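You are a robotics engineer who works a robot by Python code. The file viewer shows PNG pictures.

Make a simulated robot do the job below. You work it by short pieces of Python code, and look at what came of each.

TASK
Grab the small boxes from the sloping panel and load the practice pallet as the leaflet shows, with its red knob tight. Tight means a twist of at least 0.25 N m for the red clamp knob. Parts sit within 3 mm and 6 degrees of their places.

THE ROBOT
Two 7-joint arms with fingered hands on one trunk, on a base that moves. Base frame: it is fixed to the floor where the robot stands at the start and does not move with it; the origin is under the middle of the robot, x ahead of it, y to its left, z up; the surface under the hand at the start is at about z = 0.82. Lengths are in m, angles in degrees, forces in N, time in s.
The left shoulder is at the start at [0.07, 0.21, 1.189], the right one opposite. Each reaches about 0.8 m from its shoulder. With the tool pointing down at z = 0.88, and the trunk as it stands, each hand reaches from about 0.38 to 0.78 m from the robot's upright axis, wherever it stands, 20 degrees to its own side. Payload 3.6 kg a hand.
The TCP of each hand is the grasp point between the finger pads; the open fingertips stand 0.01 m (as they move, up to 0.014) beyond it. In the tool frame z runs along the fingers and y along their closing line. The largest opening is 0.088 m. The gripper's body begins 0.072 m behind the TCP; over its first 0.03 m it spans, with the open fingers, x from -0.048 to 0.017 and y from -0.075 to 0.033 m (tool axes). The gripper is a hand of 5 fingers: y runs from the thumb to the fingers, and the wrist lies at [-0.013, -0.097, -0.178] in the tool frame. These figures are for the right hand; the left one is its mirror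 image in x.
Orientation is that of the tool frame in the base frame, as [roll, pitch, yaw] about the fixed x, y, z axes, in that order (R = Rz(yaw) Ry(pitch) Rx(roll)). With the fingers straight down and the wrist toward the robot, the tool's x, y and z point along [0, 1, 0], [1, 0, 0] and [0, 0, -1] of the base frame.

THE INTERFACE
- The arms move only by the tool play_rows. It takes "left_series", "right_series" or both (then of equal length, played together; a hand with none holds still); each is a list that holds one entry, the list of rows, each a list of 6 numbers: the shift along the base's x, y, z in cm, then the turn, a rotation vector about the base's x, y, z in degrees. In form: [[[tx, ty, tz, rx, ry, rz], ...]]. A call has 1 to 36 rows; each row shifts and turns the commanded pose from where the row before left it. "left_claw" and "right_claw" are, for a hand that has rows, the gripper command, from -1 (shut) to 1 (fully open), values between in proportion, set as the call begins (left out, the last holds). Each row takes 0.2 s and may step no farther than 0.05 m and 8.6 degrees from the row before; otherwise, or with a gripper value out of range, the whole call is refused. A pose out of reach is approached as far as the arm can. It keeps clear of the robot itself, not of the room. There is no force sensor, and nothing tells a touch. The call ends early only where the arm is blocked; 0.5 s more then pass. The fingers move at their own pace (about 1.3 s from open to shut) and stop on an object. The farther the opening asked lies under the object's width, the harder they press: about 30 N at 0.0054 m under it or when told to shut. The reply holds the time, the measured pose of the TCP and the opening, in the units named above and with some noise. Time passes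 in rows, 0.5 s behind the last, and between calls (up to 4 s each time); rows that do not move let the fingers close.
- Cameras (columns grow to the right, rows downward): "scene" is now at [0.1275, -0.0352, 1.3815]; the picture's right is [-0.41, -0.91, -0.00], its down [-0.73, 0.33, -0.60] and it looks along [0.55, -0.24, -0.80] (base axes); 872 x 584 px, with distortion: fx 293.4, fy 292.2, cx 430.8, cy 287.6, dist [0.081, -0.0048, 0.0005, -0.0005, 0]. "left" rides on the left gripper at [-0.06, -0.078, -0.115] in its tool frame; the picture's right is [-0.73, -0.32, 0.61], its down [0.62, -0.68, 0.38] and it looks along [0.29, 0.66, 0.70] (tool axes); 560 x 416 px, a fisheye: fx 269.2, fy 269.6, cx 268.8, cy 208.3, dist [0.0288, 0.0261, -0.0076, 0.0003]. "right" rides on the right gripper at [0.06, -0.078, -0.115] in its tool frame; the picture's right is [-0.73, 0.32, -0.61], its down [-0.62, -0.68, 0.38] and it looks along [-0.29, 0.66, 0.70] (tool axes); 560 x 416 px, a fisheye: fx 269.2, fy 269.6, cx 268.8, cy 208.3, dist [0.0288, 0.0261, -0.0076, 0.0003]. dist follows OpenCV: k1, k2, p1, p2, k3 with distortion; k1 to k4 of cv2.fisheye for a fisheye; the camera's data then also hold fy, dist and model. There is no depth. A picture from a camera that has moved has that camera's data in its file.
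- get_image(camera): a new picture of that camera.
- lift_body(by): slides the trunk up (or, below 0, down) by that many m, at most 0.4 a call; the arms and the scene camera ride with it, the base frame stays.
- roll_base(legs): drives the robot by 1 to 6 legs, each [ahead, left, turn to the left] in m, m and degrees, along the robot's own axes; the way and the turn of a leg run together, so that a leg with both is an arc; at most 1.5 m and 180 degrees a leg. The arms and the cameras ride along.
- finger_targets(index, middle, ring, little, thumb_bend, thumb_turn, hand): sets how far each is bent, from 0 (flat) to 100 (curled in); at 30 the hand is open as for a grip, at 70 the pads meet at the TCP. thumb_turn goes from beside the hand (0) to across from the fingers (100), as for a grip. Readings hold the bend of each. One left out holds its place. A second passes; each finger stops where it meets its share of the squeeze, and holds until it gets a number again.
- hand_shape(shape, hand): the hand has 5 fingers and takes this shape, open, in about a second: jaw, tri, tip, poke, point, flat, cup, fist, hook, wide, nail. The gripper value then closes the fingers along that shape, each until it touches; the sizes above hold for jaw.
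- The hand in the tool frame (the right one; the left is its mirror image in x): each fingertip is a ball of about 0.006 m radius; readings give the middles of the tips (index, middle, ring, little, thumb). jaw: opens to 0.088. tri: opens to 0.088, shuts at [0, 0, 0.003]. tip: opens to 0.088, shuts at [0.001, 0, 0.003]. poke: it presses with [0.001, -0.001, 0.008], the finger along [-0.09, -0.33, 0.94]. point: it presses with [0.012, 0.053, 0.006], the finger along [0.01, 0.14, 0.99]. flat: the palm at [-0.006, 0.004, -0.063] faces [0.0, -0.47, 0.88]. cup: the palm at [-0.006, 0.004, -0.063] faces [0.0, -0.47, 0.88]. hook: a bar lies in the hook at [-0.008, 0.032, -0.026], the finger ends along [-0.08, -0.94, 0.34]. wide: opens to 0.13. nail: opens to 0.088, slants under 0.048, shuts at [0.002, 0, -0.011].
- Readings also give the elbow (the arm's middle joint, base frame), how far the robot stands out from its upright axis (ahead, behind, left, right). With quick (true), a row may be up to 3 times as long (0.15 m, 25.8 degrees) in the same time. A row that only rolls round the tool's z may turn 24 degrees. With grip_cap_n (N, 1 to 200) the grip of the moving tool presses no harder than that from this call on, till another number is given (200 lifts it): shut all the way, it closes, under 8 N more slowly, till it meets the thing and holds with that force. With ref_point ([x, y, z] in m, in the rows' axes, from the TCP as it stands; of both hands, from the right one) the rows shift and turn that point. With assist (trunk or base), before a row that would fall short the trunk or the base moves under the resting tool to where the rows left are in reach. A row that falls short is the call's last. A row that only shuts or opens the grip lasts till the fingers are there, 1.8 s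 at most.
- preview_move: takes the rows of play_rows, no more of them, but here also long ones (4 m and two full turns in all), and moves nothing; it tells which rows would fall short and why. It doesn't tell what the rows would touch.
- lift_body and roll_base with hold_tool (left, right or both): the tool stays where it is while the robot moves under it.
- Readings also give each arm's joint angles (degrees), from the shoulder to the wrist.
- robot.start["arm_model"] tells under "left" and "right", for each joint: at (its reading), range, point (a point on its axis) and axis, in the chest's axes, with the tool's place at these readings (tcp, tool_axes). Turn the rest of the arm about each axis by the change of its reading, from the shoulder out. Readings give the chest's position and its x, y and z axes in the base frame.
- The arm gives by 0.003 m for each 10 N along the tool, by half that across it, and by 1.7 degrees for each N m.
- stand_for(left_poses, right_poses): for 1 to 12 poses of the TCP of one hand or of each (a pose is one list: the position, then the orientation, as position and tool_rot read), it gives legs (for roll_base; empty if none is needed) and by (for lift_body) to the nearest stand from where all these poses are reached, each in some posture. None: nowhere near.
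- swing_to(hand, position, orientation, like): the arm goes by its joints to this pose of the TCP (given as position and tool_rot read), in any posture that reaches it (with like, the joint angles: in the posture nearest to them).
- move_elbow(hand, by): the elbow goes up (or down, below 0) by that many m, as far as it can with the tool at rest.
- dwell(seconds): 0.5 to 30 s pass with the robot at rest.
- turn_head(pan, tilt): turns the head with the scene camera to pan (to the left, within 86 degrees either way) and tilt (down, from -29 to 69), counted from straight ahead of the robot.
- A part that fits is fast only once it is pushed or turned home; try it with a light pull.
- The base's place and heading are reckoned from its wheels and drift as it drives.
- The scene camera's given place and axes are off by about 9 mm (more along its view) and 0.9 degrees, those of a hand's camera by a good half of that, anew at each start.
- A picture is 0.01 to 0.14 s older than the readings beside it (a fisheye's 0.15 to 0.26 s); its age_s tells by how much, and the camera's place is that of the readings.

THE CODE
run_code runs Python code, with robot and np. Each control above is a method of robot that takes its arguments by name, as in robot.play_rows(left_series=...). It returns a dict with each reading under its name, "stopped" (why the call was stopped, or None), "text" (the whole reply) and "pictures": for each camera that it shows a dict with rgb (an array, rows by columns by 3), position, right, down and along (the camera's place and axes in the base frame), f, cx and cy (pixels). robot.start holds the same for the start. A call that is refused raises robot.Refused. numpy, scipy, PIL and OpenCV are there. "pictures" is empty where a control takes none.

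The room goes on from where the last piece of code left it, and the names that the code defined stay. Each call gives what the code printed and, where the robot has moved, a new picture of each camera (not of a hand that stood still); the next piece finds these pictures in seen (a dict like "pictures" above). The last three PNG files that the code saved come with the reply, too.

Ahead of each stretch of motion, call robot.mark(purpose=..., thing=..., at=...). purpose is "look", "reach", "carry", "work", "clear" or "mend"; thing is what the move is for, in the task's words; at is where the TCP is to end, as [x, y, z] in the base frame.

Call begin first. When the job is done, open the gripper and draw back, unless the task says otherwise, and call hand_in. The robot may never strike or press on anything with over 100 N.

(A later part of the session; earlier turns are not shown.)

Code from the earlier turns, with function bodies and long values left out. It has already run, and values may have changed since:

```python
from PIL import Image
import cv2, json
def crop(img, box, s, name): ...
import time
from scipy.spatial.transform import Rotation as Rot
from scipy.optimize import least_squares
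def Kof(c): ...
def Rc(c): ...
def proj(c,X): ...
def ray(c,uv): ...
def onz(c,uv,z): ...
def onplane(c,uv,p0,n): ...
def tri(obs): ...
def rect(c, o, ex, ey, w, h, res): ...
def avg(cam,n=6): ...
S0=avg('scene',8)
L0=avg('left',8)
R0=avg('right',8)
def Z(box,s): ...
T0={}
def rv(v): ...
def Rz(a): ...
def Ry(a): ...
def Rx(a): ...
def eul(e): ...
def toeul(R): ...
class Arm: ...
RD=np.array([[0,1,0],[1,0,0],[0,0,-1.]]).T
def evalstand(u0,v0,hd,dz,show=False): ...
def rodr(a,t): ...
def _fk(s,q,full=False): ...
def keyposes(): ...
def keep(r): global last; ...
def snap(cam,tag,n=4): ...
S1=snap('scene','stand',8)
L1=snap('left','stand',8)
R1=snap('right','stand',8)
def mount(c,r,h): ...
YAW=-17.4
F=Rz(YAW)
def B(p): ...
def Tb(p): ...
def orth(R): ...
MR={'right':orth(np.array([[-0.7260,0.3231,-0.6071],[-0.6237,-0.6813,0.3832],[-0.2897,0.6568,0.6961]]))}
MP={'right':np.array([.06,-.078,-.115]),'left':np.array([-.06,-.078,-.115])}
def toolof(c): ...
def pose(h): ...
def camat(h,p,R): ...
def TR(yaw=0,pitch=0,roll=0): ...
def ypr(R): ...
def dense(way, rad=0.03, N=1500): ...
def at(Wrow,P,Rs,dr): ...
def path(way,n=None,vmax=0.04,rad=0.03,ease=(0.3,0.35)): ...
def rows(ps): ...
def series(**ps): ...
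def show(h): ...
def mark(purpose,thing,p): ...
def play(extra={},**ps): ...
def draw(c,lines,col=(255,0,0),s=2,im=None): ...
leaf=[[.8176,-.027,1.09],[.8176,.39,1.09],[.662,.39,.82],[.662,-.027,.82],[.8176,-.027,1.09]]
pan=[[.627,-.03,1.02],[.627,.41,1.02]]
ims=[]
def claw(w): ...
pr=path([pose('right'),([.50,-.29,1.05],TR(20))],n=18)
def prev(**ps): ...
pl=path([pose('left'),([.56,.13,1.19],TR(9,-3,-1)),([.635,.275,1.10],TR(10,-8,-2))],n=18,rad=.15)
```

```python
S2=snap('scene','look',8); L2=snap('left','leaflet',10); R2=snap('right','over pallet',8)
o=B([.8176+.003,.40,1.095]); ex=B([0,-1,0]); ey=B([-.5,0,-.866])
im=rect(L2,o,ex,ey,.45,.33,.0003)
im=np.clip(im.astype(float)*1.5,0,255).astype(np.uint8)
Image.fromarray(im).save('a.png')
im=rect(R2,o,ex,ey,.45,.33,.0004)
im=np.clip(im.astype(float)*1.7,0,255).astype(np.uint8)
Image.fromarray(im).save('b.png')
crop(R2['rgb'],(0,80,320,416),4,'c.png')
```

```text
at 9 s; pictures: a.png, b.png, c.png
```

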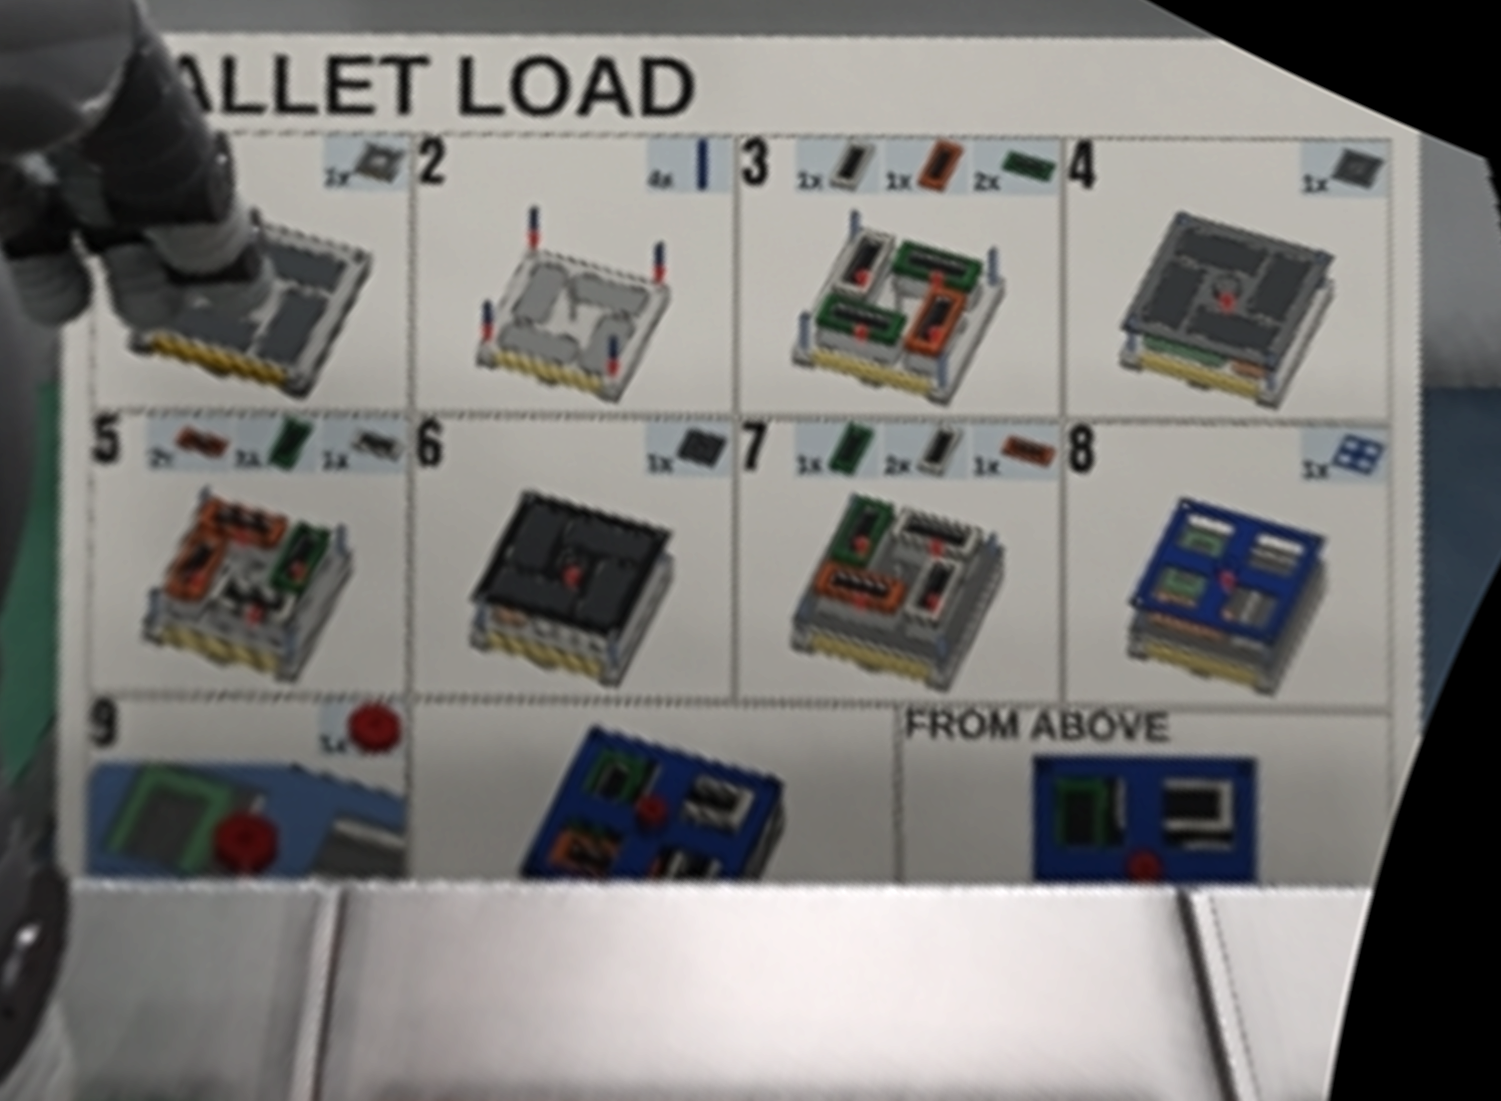

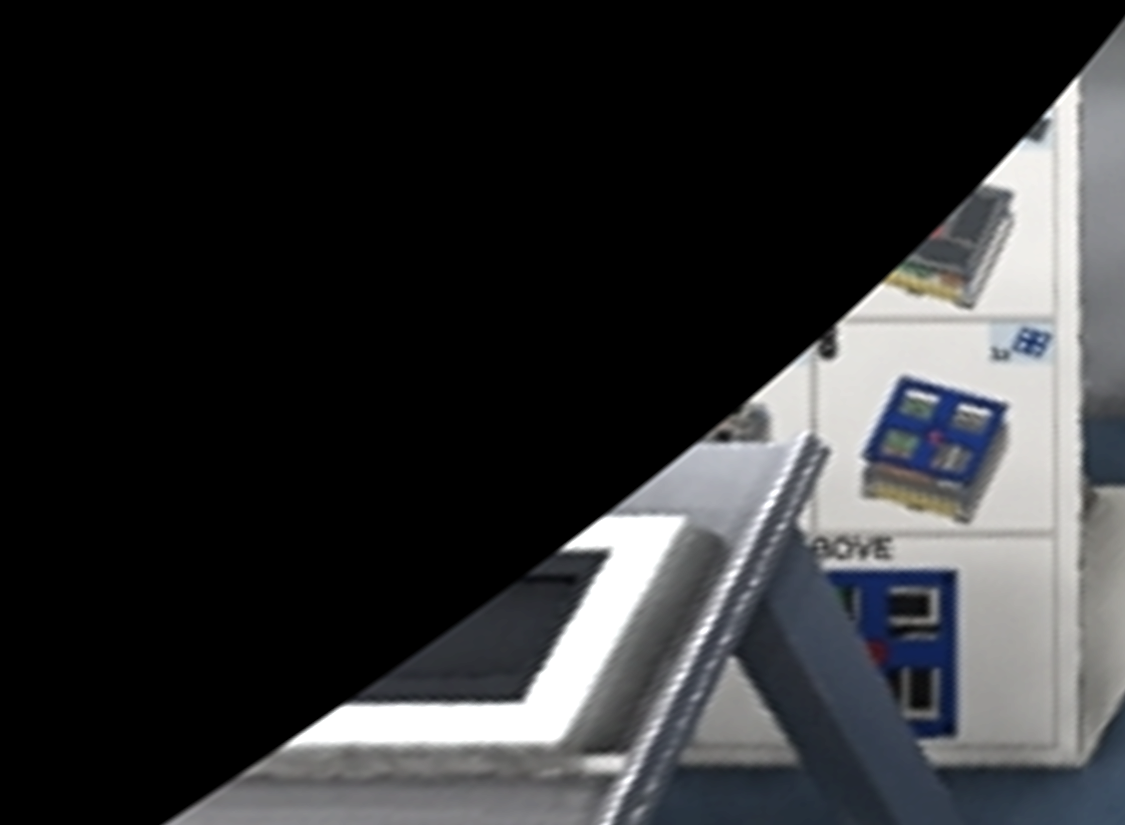

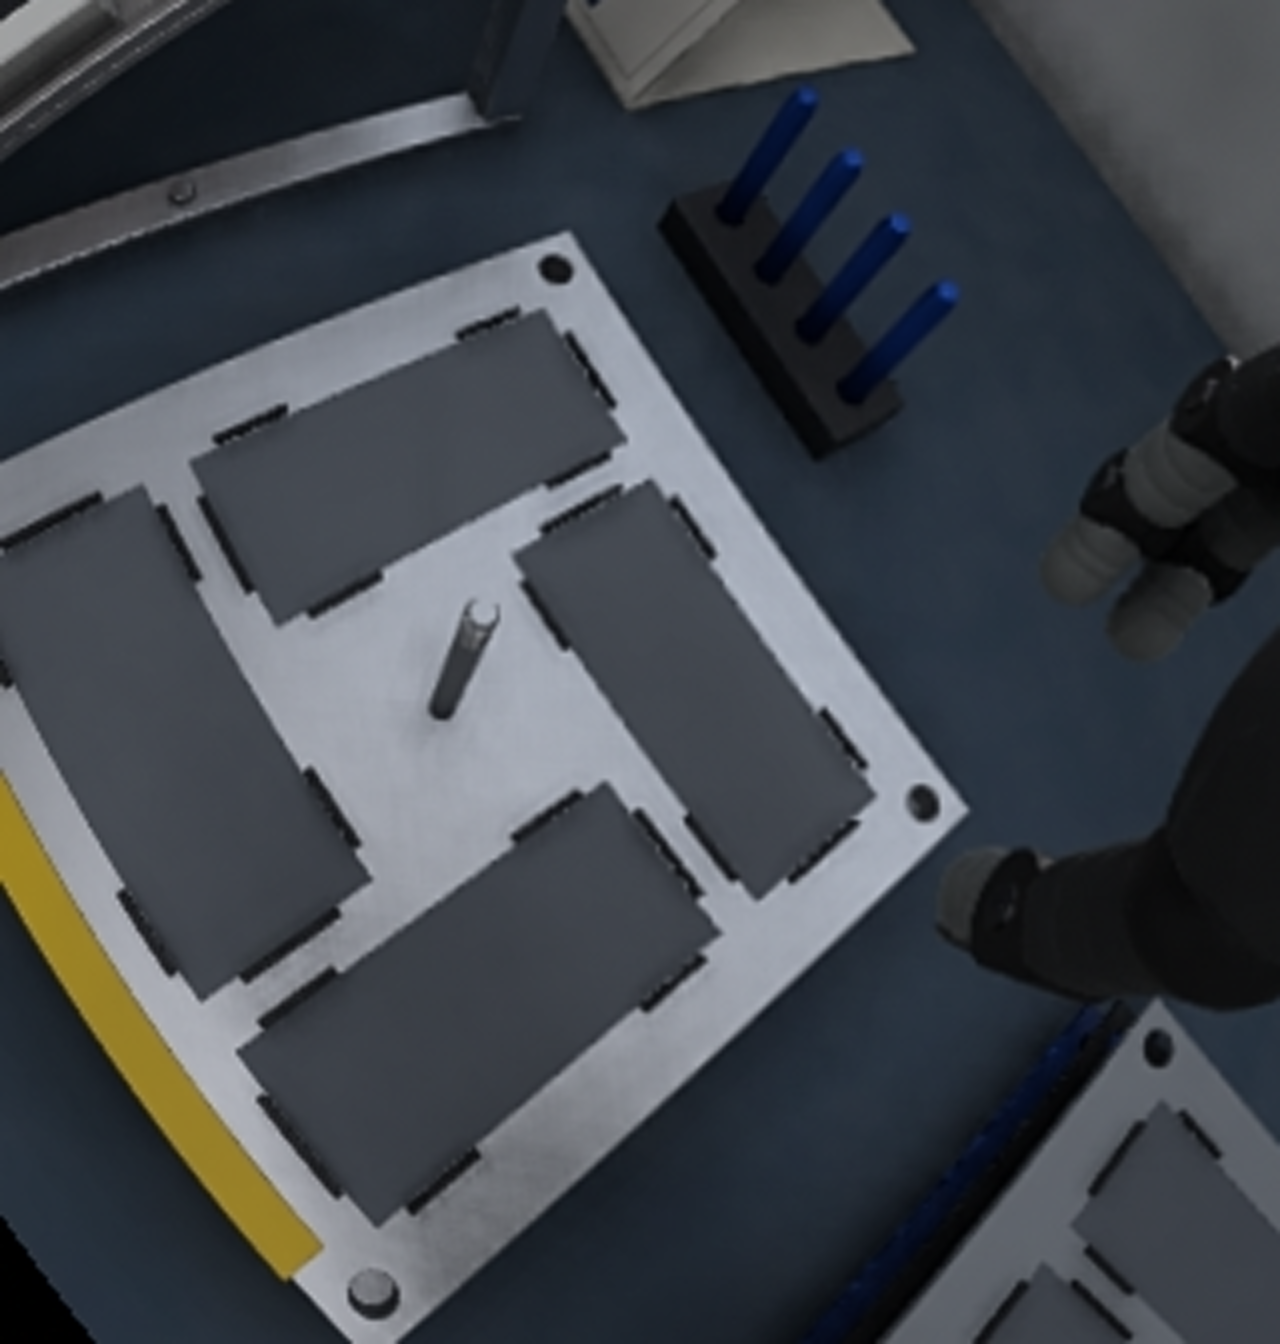

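```python
def gam(im,g=.6): return (255*(im/255.)**g).astype(np.uint8)
crop(gam(S2['rgb']),(350,220,520,400),7,'a.png')
crop(gam(R1['rgb']),(0,50,240,370),4,'b.png')
crop(gam(L2['rgb'],.7),(370,40,550,230),7,'c.png')
```

```text
at 9 s; pictures: a.png, b.png, c.png
```

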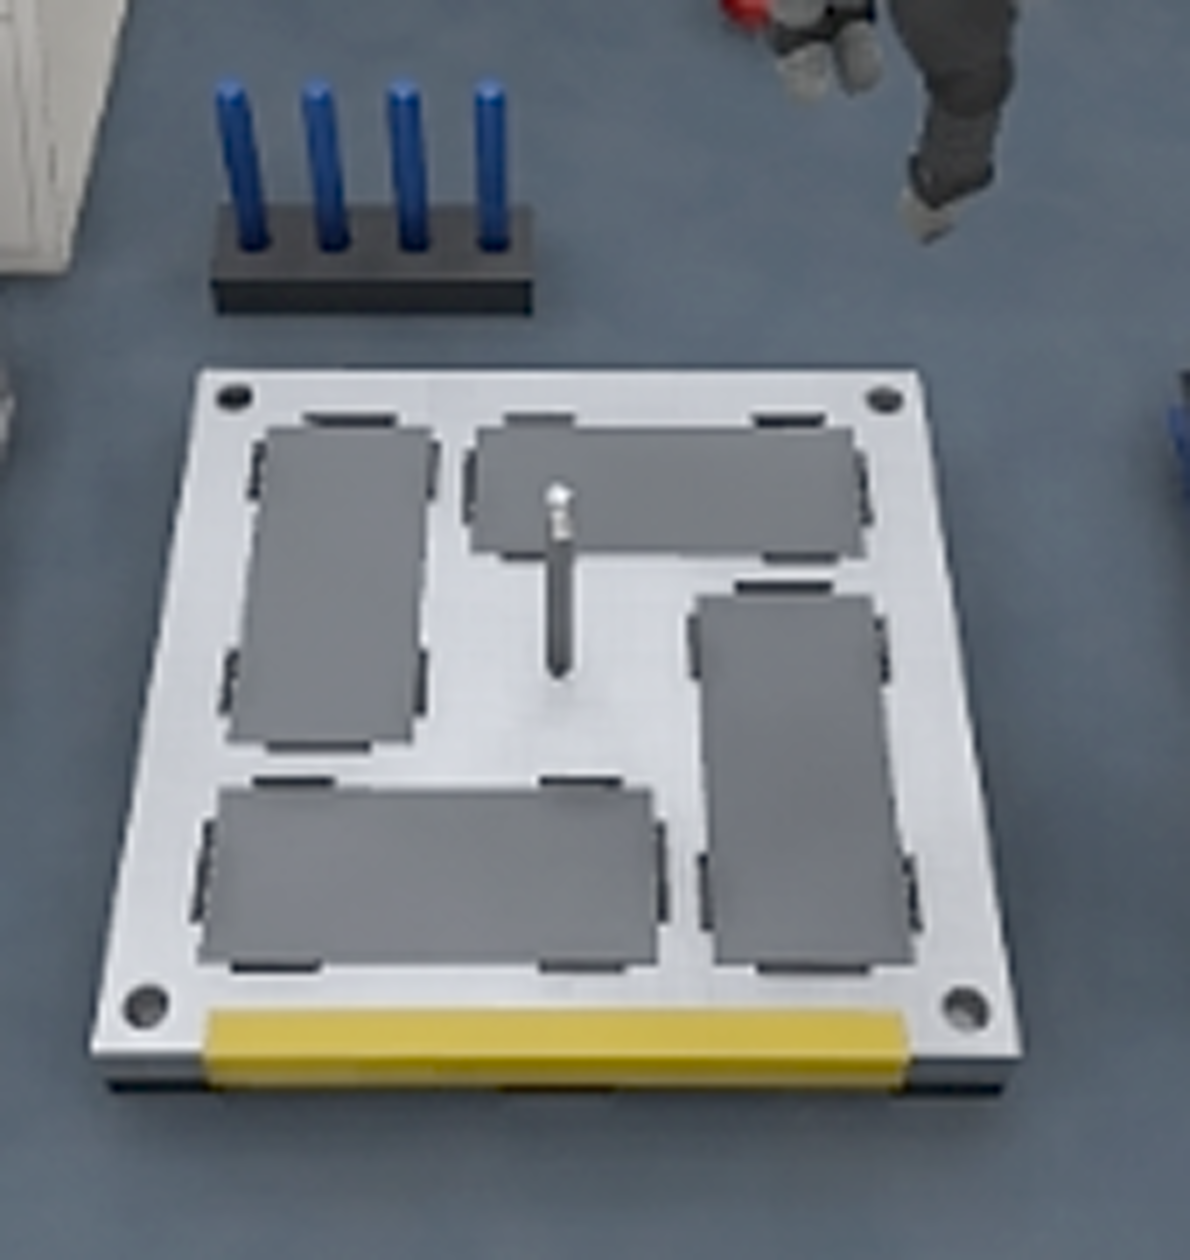

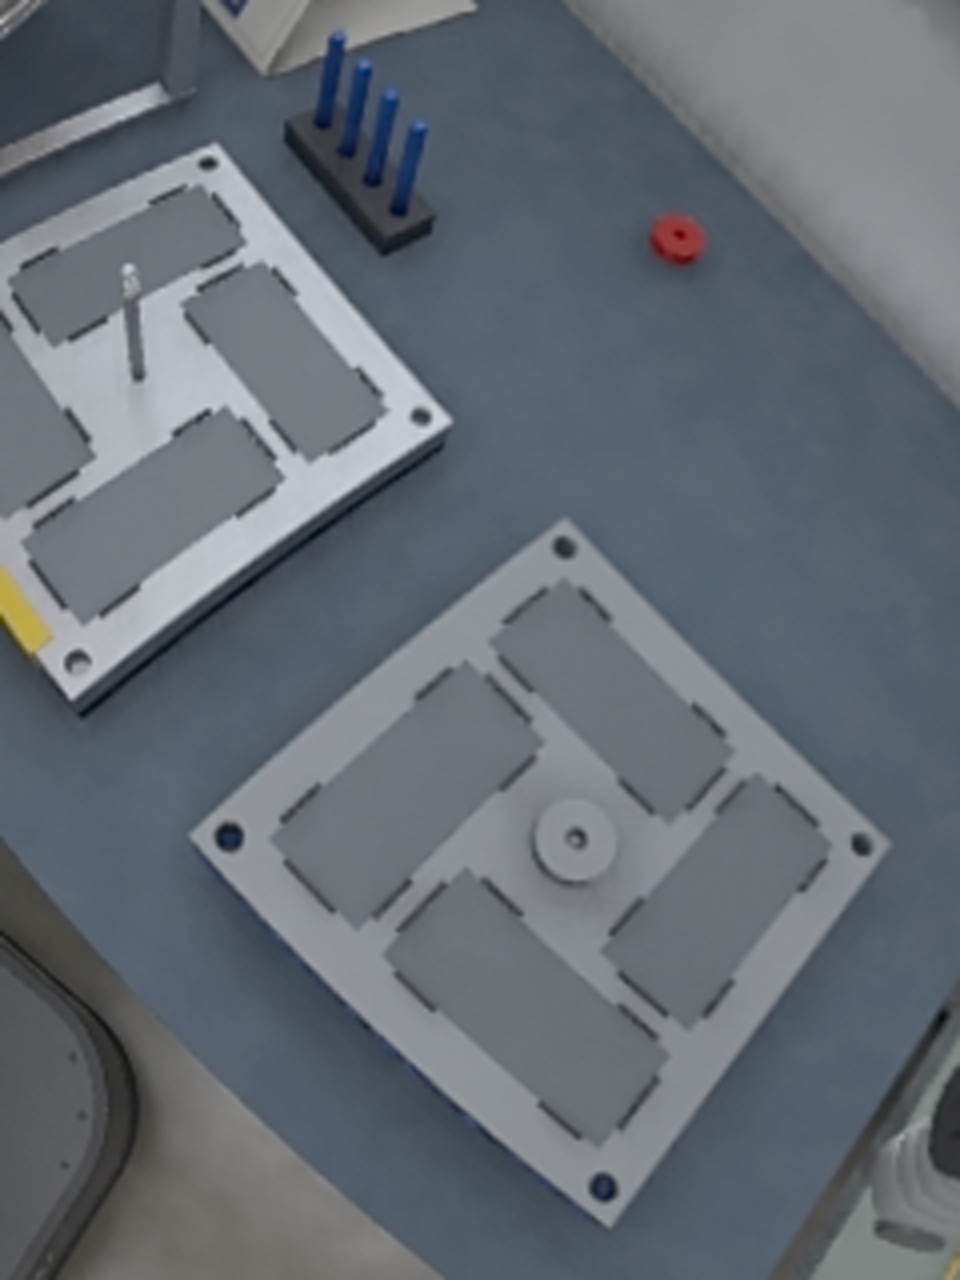

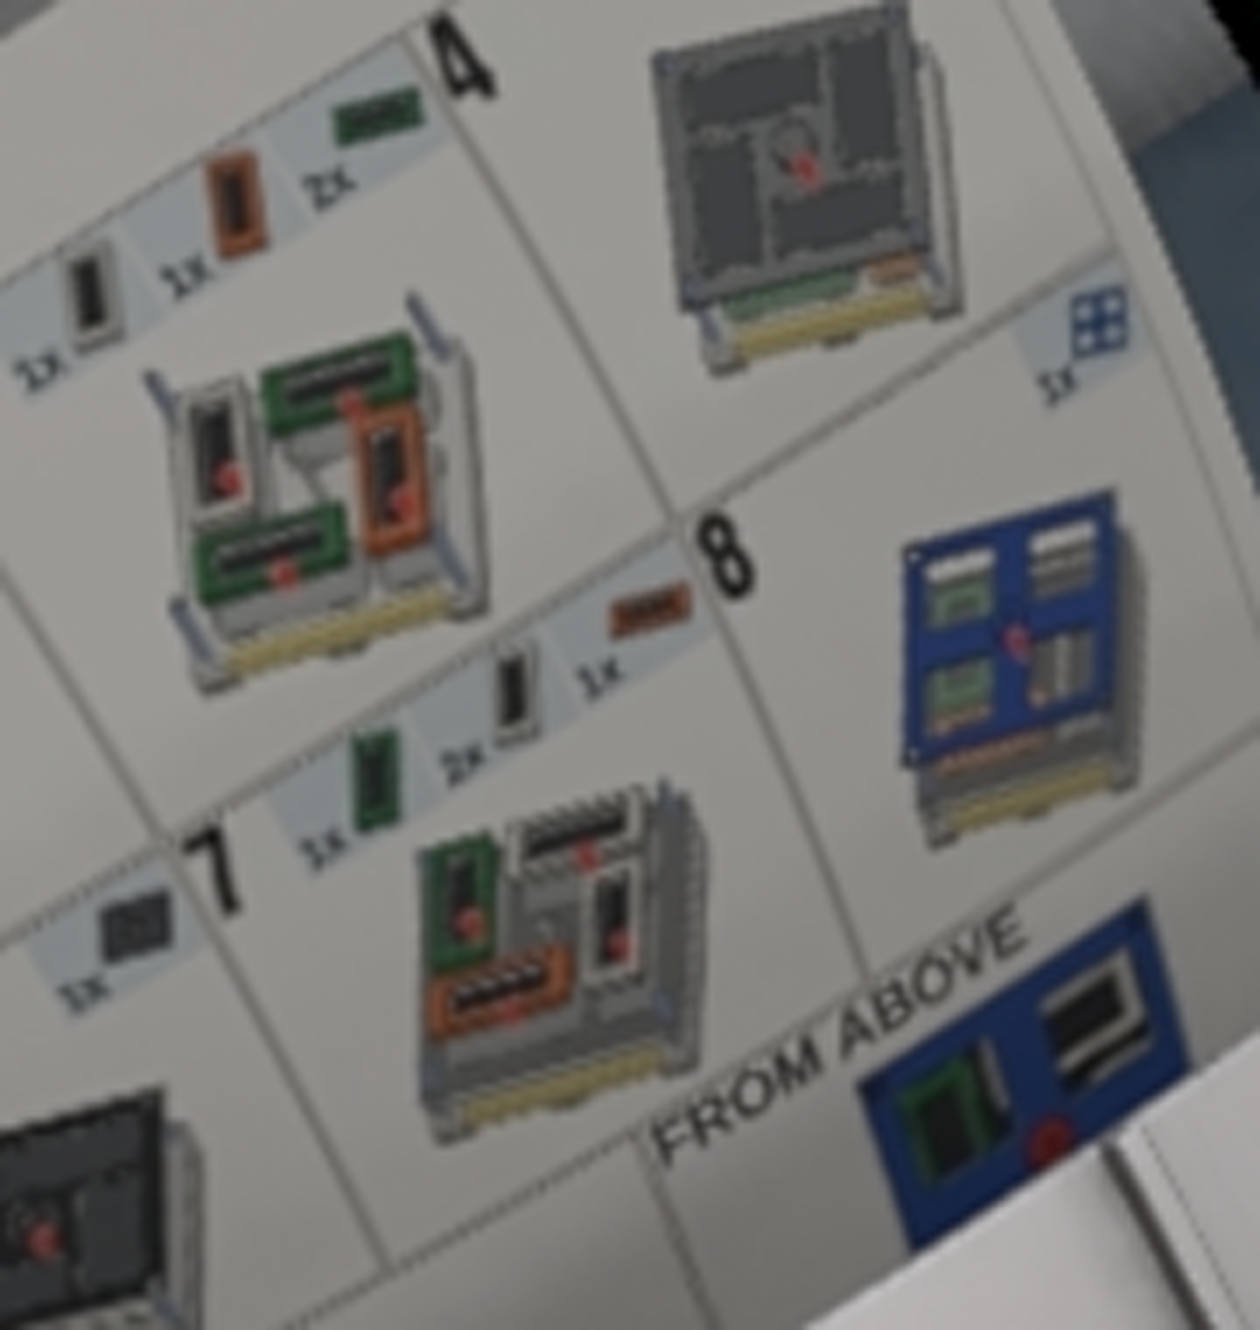

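```python
from scipy.ndimage import map_coordinates, gaussian_filter1d
CAL={k:np.zeros(6) for k in ('scene','left','right')}   # rotation (rad) and shift (m) in camera axes
def cc(c,cal=None,odo=None):
    """corrected camera, in the TABLE frame"""
    k=CAL[c['cam']] if cal is None else cal
    R=Rc(c)@F; p=F.T@c['position']+R.T@k[3:]; R=rv(k[:3])@R
    if odo is not None:
        Q=rv([0,0,odo[2]]); p=Q@p+[odo[0],odo[1],0]; R=R@Q.T
    d=dict(c); d.update(position=p,right=R[0],down=R[1],along=R[2]); return d
def seg(p,q,n,inward):
    # samples on a segment; 'inward' points to the brighter side
    p=np.array(p,float);q=np.array(q,float); X=np.linspace(p,q,n); t=(q-p)/np.linalg.norm(q-p)
    return X,np.tile(t,(n,1)),np.tile(np.array(inward,float),(n,1))
def circ(c,r,n,sgn,a0=0,a1=360):
    a=np.radians(np.linspace(a0,a1,n,endpoint=False)); e=np.c_[np.cos(a),np.sin(a),0*a]
    return np.array(c)+r*e,np.c_[-np.sin(a),np.cos(a),0*a],sgn*e
def cat(L): return tuple(np.vstack([l[i] for l in L]) for i in range(3))
def xf(m,R,t): return m[0]@R.T+t,m[1]@R.T,m[2]@R.T
G=dict(a=.125,o=.0995,w=.0555,l=.1275,hs=.112,hr=.0062)
def nestedges(g,sg=1):
    o,w,l=g['o'],g['w'],g['l']; L=[]
    for b,s in ((o,1),(o-w,-1)):
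        L+=[seg([o-l+.039,b,0],[o-.039,b,0],10,[0,s*sg,0])]
    for a,s in ((o,1),(o-l,-1)):
        L+=[seg([a,o-.004,0],[a,o-.007,0],2,[s*sg,0,0]),seg([a,o-w+.004,0],[a,o-w+.007,0],2,[s*sg,0,0])]
    return cat(L)
def palletmodel(g,holes=True,nests=(0,1,2,3)):
    a=g['a']; L=[]
    for k in range(4):
        R=Rz(-90*k)
        if k in nests: L.append(xf(nestedges(g),R,0))
        if k!=2: L.append(xf(seg([a,-a+.006,0],[a,a-.006,0],24,[-1,0,0]),R,0))
        else: L+= [xf(seg([a,s*(a-.005),0],[a,s*(a-.024),0],4,[-1,0,0]),R,0) for s in (1,-1)]
        if holes: L.append(xf(circ([g['hs'],g['hs'],0],g['hr'],12,1),R,0))
    return cat(L)
def gray(c):
    if 'g' not in c: c['g']=c['rgb'].astype(np.float32).mean(2)
    return c['g']
def handmask(c):
    m=np.ones(c['rgb'].shape[:2],np.uint8)
    if c['cam']!='scene':
        yy,xx=np.mgrid[:416,:560]; m[np.hypot(xx-c['cx'],yy-c['cy'])>315]=0
    for poly in c.get('block',[]): cv2.fillPoly(m,[np.array(poly,np.int32)],0)
    m[:4]=0;m[-4:]=0;m[:,:4]=0;m[:,-4:]=0
    return m
def measure(c,m,rng=3,thr=4,img=None,mask=None):
    X,T,N=m; g=gray(c) if img is None else img
    uv=proj(c,X); t=proj(c,X+1e-4*T)-uv; t/=np.linalg.norm(t,axis=1)[:,None]+1e-12
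    n=np.c_[-t[:,1],t[:,0]]; n*=np.sign(np.sum(n*(proj(c,X+1e-4*N)-uv),1))[:,None]
    s=np.arange(-rng-2,rng+2.01,.25); prof=0
    for k in (-1,0,1):
        P=uv[:,None]+s[None,:,None]*n[:,None]+k*t[:,None]; prof=prof+map_coordinates(g,[P[...,1],P[...,0]],order=1,mode='nearest')/3
    d=gaussian_filter1d(prof,2.4,axis=1,order=1)*4
    dd=d[:,8:-8]*np.exp(-0.5*(s[8:-8]/(1.3*rng))**2); i=dd.argmax(1)+8; r=np.arange(len(X))
    y0,y1,y2=d[r,i-1],d[r,i],d[r,i+1]; off=s[i]+.25*np.clip(.5*(y0-y2)/(y0-2*y1+y2-1e-9),-1,1)
    mk=handmask(c) if mask is None else mask; ui=np.clip(np.round(uv).astype(int),0,[g.shape[1]-1,g.shape[0]-1])
    front=((X-c['position'])@c['along'])/np.linalg.norm(X-c['position'],axis=1)>0.2
    ok=(y1>thr)&(i>8)&(i<len(s)-9)&(mk[ui[:,1],ui[:,0]]>0)&front
    return dict(ok=ok,m=uv+off[:,None]*n,n=n,s=y1)
def resid(c,X,M,b=0): return (np.sum((proj(c,X[M['ok']])-M['m'][M['ok']])*M['n'][M['ok']],1)-b)
def P6(x): return Rz(x[3])@Ry(x[4])@Rx(x[5]),np.array(x[:3])
def fitpose(c,m,x0,free=(0,1,2,3,4,5),rngs=(7,4,2.5,1.5),thr=4,img=None,prior=None,mask=None):
    x=np.array(x0,float); free=list(free); sc=np.array([.001]*3+[.3]*3)[free]
    for rg in rngs:
        M=measure(c,xf(m,*P6(x)),rg,thr,img,mask)
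        def f(z):
            y=x.copy(); y[free]+=z*sc; R,t=P6(y); e=resid(c,m[0]@R.T+t,M)
            return e if prior is None else np.r_[e,0.3*((y-x0)/prior)[free]]
        s=least_squares(f,np.zeros(len(free)),loss='cauchy',f_scale=max(.25,rg/5)); x[free]+=s.x*sc
    e=s.fun[:M['ok'].sum()]; M['e']=e; M['mad']=1.48*np.median(np.abs(e)); M['sd']=np.sqrt(np.diag(np.linalg.pinv(s.jac.T@s.jac)))*sc*M['mad']
    return x,M
def overlay(c,X,M=None,box=None,s=4,g=.7):
    uv=proj(c,X); H,W=c['rgb'].shape[:2]
    if box is None: box=(int(max(0,uv[:,0].min()-15)),int(max(0,uv[:,1].min()-15)),int(min(W,uv[:,0].max()+15)),int(min(H,uv[:,1].max()+15)))
    im=cv2.resize(gam(c['rgb'],g)[box[1]:box[3],box[0]:box[2]],None,fx=s,fy=s,interpolation=cv2.INTER_CUBIC)
    tz=lambda p:tuple(int(round(16*a)) for a in np.clip((p-box[:2]+.5)*s-.5,-5000,5000))
    for p in uv: cv2.circle(im,tz(p),20,(255,0,0),-1,cv2.LINE_AA,4)
    if M is not None:
        for p in M['m'][M['ok']]: cv2.circle(im,tz(p),14,(0,255,0),-1,cv2.LINE_AA,4)
    return im
def tile(ims,name,cols=None):
    cols=cols or len(ims); H=max(i.shape[0] for i in ims); W=max(i.shape[1] for i in ims)
    ims=[np.pad(i,((0,H-i.shape[0]),(0,W-i.shape[1]),(0,0))) for i in ims]
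    while len(ims)%cols: ims.append(0*ims[0])
    Image.fromarray(np.vstack([np.hstack(ims[i:i+cols]) for i in range(0,len(ims),cols)])).save(name)
x0=np.r_[Tb(T0['stud0'])[:2],.849,0,0,0]; ims=[]
for c in (S0,R0,S1,L1,R1,S2,R2):
    x,M=fitpose(cc(c),palletmodel(G,False),x0,free=(0,1),rngs=(9,6))
    x,M=fitpose(cc(c),palletmodel(G,False),x,free=(0,1,2,3),rngs=(5,3))
    x,M=fitpose(cc(c),palletmodel(G),x,rngs=(2.5,1.5))
    c['pal']=x; print(c['cam'],c['tag'],x,M['ok'].sum(),round(M['mad'],3))
    R,t=P6(x); ims.append(overlay(cc(c),palletmodel(G)[0]@R.T+t,M,s=3 if c is not R2 else 2))
tile(ims,'a.png',4)
```

```text
scene start [ 0.477  -0.2096  0.8571 -0.1768 -0.1646  0.2297] 239 0.174
right start [ 0.4759 -0.2172  0.8497  0.1603  0.0193 -0.5453] 240 0.173
scene stand [ 0.4768 -0.2095  0.8569 -0.3123 -0.3152  0.1911] 240 0.164
left stand [ 0.4708 -0.2168  0.8469 -0.2056  0.3695  0.0356] 240 0.158
right stand [ 0.4719 -0.2152  0.8467 -0.0466  0.0748 -0.5869] 194 0.146
scene look [ 0.4766 -0.2094  0.8571 -0.3128 -0.2385  0.1498] 240 0.172
right over pallet [ 0.4748 -0.2156  0.8503  0.0058  0.0488 -0.4211] 214 0.273
at 9 s; pictures: none, as the robot has not moved
```

View /workdir/runs/start0/a.png

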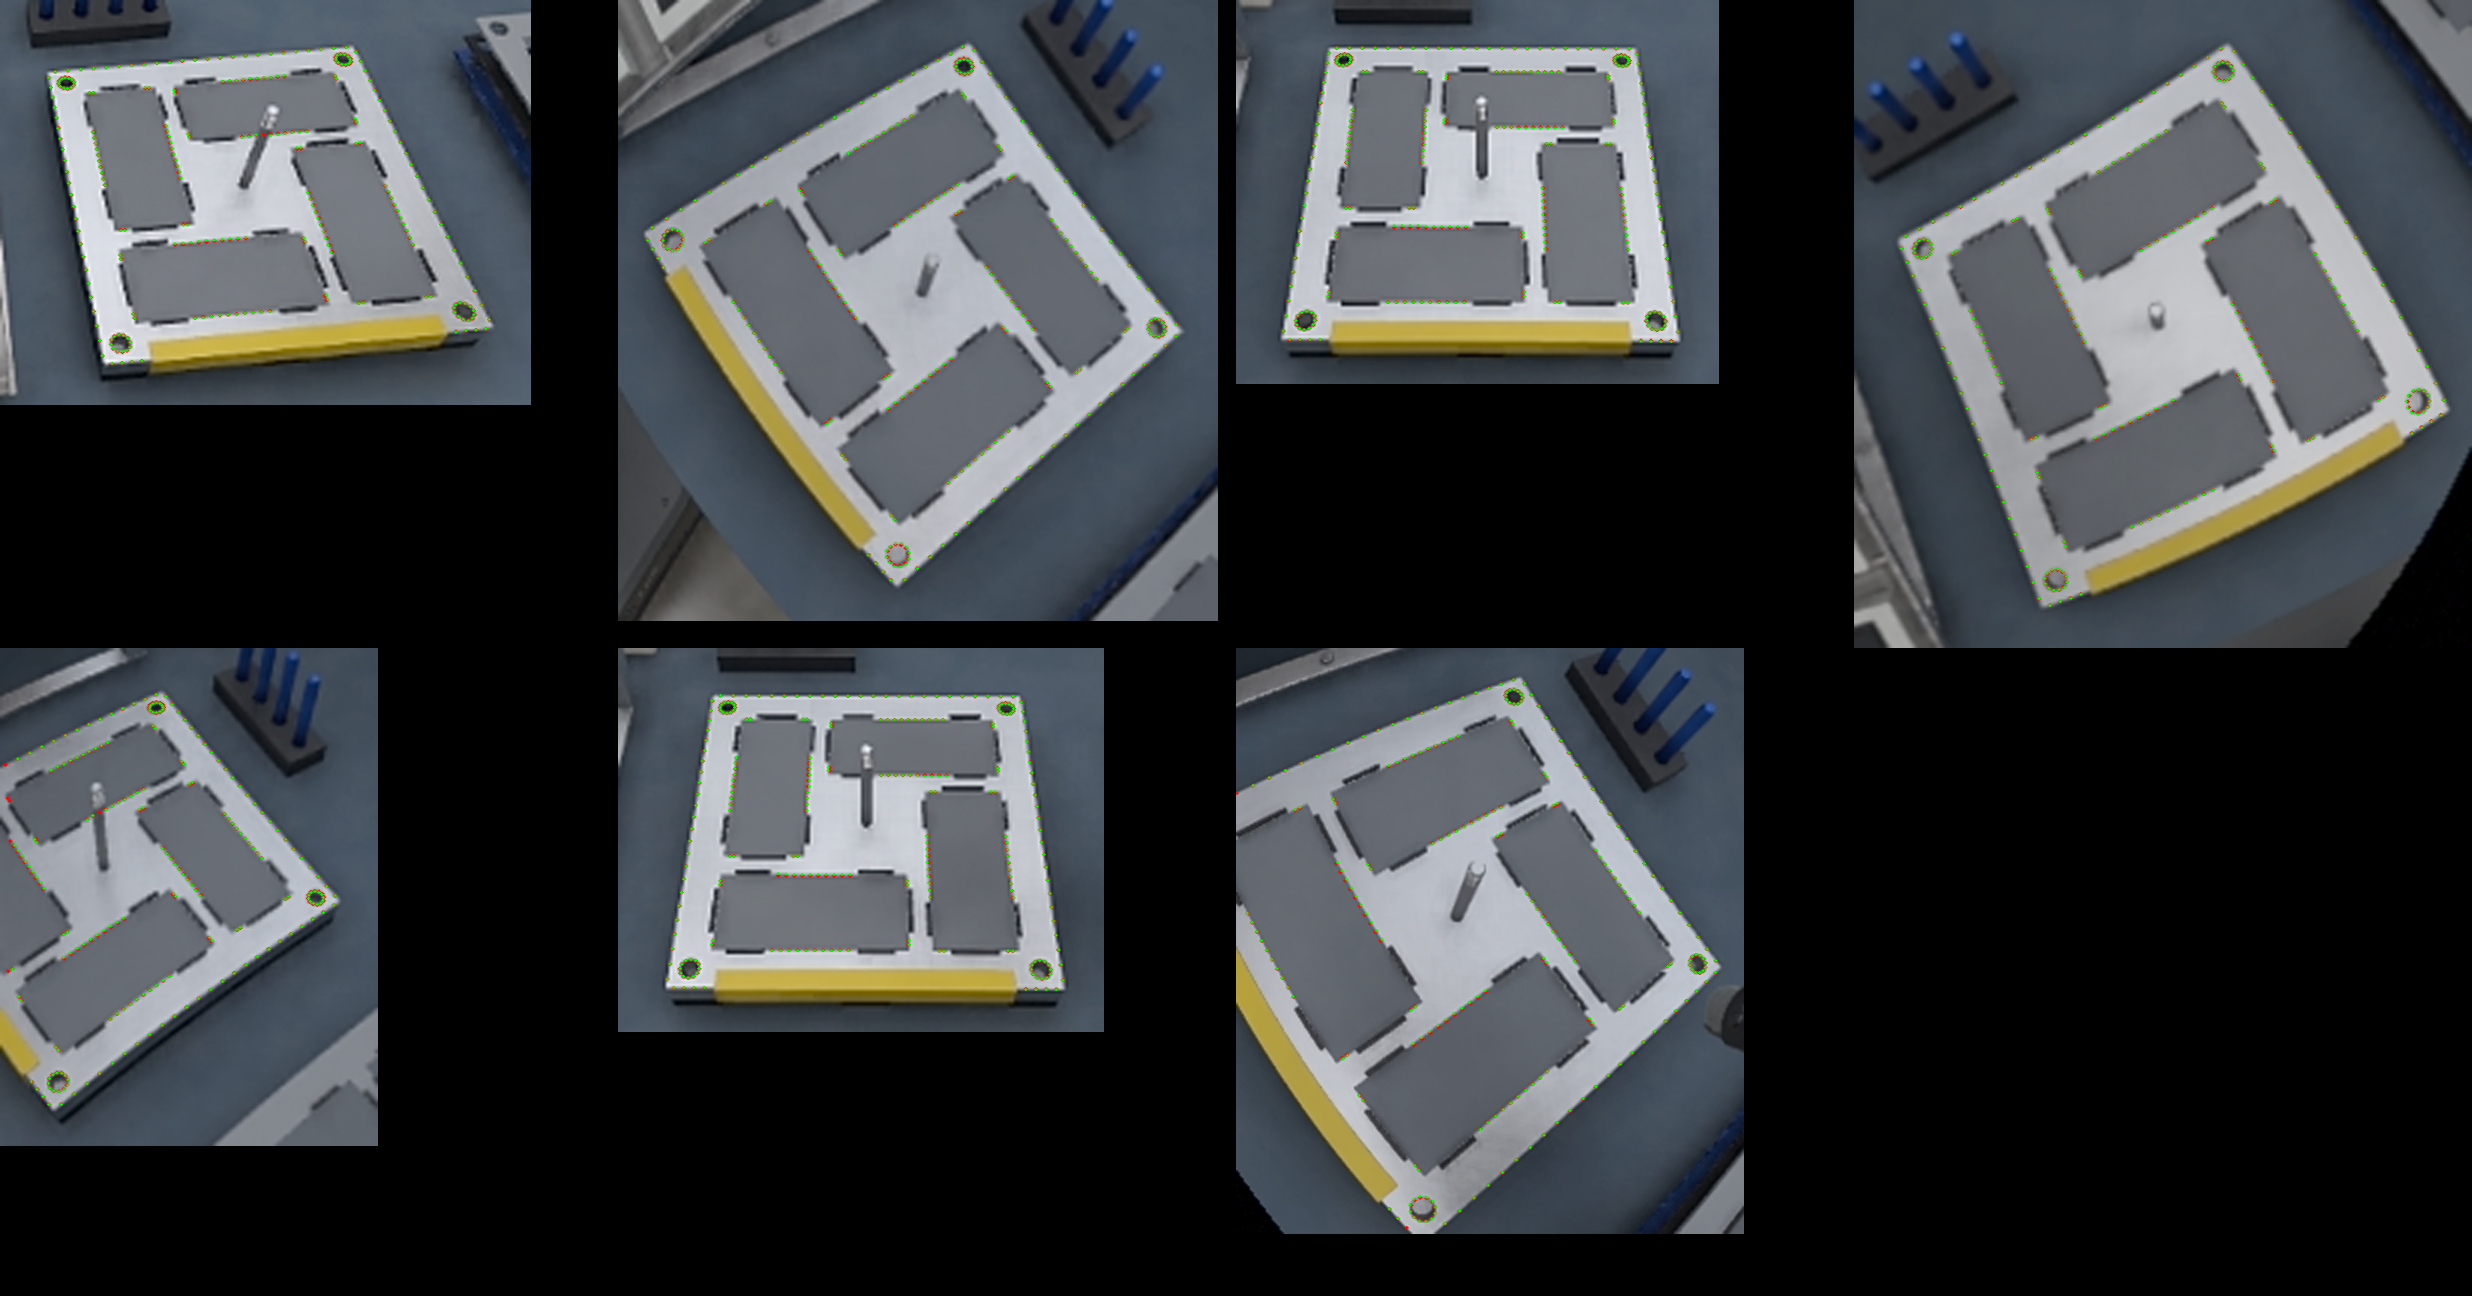

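```python
PAL=np.array([.474,-.215,.849,0,0,0]); ODO=np.zeros(3); BIAS={k:0. for k in CAL}
BAOBS=[]   # (picture, model keywords, measurement)
def addpal(c,x0=None,coarse=True,**kw):
    d=cc(c); x=PAL.copy() if x0 is None else np.array(x0)
    if coarse: x,M=fitpose(d,palletmodel(G,**kw),x,free=(0,1,2,3),rngs=(6,4))
    x,M=fitpose(d,palletmodel(G,**kw),x,rngs=(2.5,1.5),prior=np.array([.005]*3+[1]*3))
    M['ok'][np.where(M['ok'])[0][np.abs(M['e'])>1.0]]=False
    BAOBS[:]=[o for o in BAOBS if o[0] is not c]+[(c,kw,M)]
    print('pallet in',c['id'],c['cam'],c['tag'],x,M['ok'].sum(),round(M['mad'],3)); return x,M
for c in (S0,R0,S1,L1,R1,S2,R2): addpal(c,c['pal'],False)
GK=['a','o','w','l','hs','hr']; EXTRA=[]
def ba(verbose=True):
    global PAL,ODO
    n=len(BAOBS)
    def unpack(z):
        cal={k:z[6*i:6*i+6]*np.array([.005]*3+[.003]*3)*(1.7 if k=='scene' else 1) for i,k in enumerate(CAL)}
        pal=np.r_[np.array([.474,-.215,.849])+z[18:21]*.01,z[21],z[22]*.03,z[23]*.03]
        g={k:dict(a=.125,o=.0995,w=.0555,l=.1275,hs=.112,hr=.0062)[k]+z[24+i]*.003 for i,k in enumerate(GK)}
        return cal,pal,g,z[30:33]*[.002,.002,.003],{k:z[33+i]*.2 for i,k in enumerate(CAL)},z[36:].reshape(n,6)*np.array([.0003]*3+[.00015]*3)
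    def f(z,parts=False):
        cal,pal,g,odo,b,jit=unpack(z); R,t=P6(pal); E=[]; cache={}
        for (c,kw,M),j in zip(BAOBS,jit):
            key=str(kw)
            if key not in cache: cache[key]=palletmodel(g,**kw)[0]@R.T+t
            E.append(resid(cc(c,cal[c['cam']]+j,odo if c['tag']=='start' else None),cache[key],M,b[c['cam']]))
        if parts: return E
        e=np.concatenate(E)/.3; e=np.sign(e)*np.sqrt(np.log1p(e*e))*.7
        return np.concatenate([e,z]+[x(cal) for x in EXTRA])
    s=least_squares(f,np.zeros(36+6*n),diff_step=None,max_nfev=40)
    cal,PAL,g,ODO,b,jit=unpack(s.x); CAL.update(cal); G.update(g); BIAS.update(b)
    sd=np.sqrt(np.diag(np.linalg.inv(s.jac.T@s.jac)))
    if verbose:
        for i,k in enumerate(CAL): print(k,'rot deg',np.degrees(CAL[k][:3]).round(2),'mm',(CAL[k][3:]*1e3).round(2),'sd mm',(sd[6*i+3:6*i+6]*3).round(2))
        print('PAL',PAL,'sd mm',(sd[18:21]*10).round(2),{k:round(v*1e3,2) for k,v in G.items()},'odo',ODO,'bias',{k:round(v,2) for k,v in b.items()})
        print('mad',[round(1.48*np.median(np.abs(e)),2) for e in f(s.x,True)]); print('jitter',np.round(np.sqrt((s.x[36:].reshape(n,6)**2).mean(1)),1))
t0=time.time(); ba(); print(time.time()-t0)
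for h,c in (('right',R2),):
    d=cc(c); p,R=toolof(c); tips=(p+np.array(last[h+'_fingertips'])@R.T)@F
    im=overlay(d,tips,box=(200,170,340,350),s=7,g=.5)
    for t in tips:
        uv=(proj(d,t)[0]-[200,170]+.5)*7-.5; cv2.circle(im,tuple(np.round(uv).astype(int)),int(7*269*.006/np.linalg.norm(t-d['position'])),(255,255,0),1)
    Image.fromarray(im).save('a.png')
```

```text
pallet in 0 scene start [ 0.477  -0.2096  0.8571 -0.1767 -0.1646  0.2297] 239 0.173
pallet in 2 right start [ 0.4759 -0.2172  0.8497  0.1604  0.0193 -0.5452] 240 0.173
pallet in 3 scene stand [ 0.4768 -0.2095  0.8569 -0.3123 -0.3152  0.191 ] 240 0.164
pallet in 4 left stand [ 0.4708 -0.2168  0.8469 -0.2056  0.3694  0.0355] 240 0.159
pallet in 5 right stand [ 0.4719 -0.2152  0.8467 -0.0467  0.0749 -0.5869] 194 0.146
pallet in 6 scene look [ 0.4766 -0.2094  0.8571 -0.3128 -0.2386  0.1497] 240 0.173
pallet in 8 right over pallet [ 0.4748 -0.2156  0.8503  0.0059  0.0487 -0.421 ] 212 0.273
scene rot deg [ 0.22 -0.07  0.2 ] mm [-0.6   0.5   6.24] sd mm [0.91 1.   1.01]
left rot deg [-0.26  0.3   0.03] mm [-6.95 -0.67  1.34] sd mm [1.85 1.88 1.9 ]
right rot deg [-0.21  0.03 -0.54] mm [-1.03 -3.26  0.51] sd mm [1.71 1.54 1.7 ]
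PAL [ 0.4769 -0.2098  0.8523 -0.2355  0.0094 -0.0076] sd mm [1.44 1.57 1.97] {'a': np.float64(124.38), 'o': np.float64(99.6), 'w': np.float64(56.58), 'l': np.float64(128.32), 'hs': np.float64(111.56), 'hr': np.float64(6.31)} odo [-0.0008  0.0013 -0.0029] bias {'scene': np.float64(0.08), 'left': np.float64(0.12), 'right': np.float64(0.09)}
mad [np.float64(0.12), np.float64(0.08), np.float64(0.12), np.float64(0.09), np.float64(0.09), np.float64(0.11), np.float64(0.1)]
jitter [0.6 0.5 0.4 0.1 0.4 0.2 0.2]
7.641672611236572
at 9 s; pictures: a.png
```

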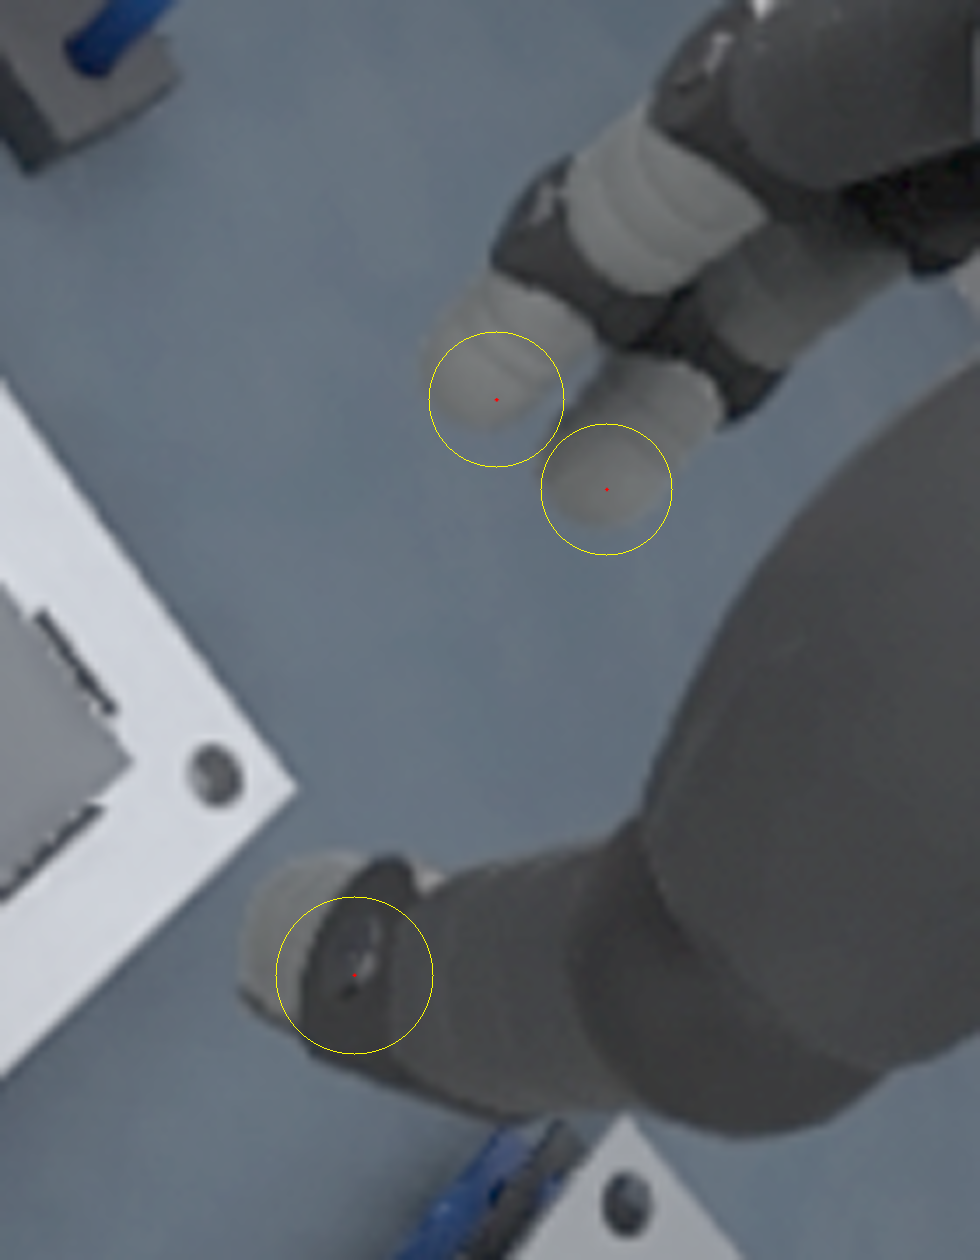

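```python
def tipsview(c,hc,tl,box,s=7,cal=None,g=.5):
    d=cc(c,cal); p,R=toolof(hc); tips=(p+np.array(tl)@R.T)@F
    im=overlay(d,tips,box=box,s=s,g=g)
    for t in tips:
        uv=(proj(d,t)[0]-box[:2]+.5)*s-.5; cv2.circle(im,tuple(np.round(uv).astype(int)),int(s*d['f']*.006/np.linalg.norm(t-d['position'])),(255,255,0),1)
        print(uv.round(0),end=' ')
    print(); return im
z6=np.zeros(6)
R2['tips']=last['right_fingertips']; L2['tips']=last['left_fingertips']
for c in (L0,L1): c['tips']=robot.start['left_fingertips']
for c in (R0,R1): c['tips']=robot.start['right_fingertips']
tile([tipsview(L2,L2,L2['tips'],(220,160,350,380),6,z6),tipsview(R1,R1,R1['tips'],(200,160,330,380),6,z6)],'a.png')
tile([tipsview(S2,R2,R2['tips'],(445,200,505,260),10),tipsview(S2,L2,L2['tips'],(110,115,170,190),10)],'b.png')
tile([tipsview(R2,R2,R2['tips'],(200,170,340,350),7,z6)],'c.png')
```

```text
[208. 223.] [119. 301.] [ 29. 365.] [-145.  399.] [ 526. 1095.] 
[502. 224.] [587. 292.] [685. 364.] [861. 401.] [ 184. 1090.] 
[217. 322.] [289. 305.] [501. 158.] [573. 115.] [392. 502.] 
[482. 284.] [391. 288.] [292. 280.] [109. 199.] [271. 645.] 
[482. 355.] [592. 447.] [1091.  696.] [1250.  770.] [332. 923.]
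at 9 s; pictures: a.png, b.png, c.png
```

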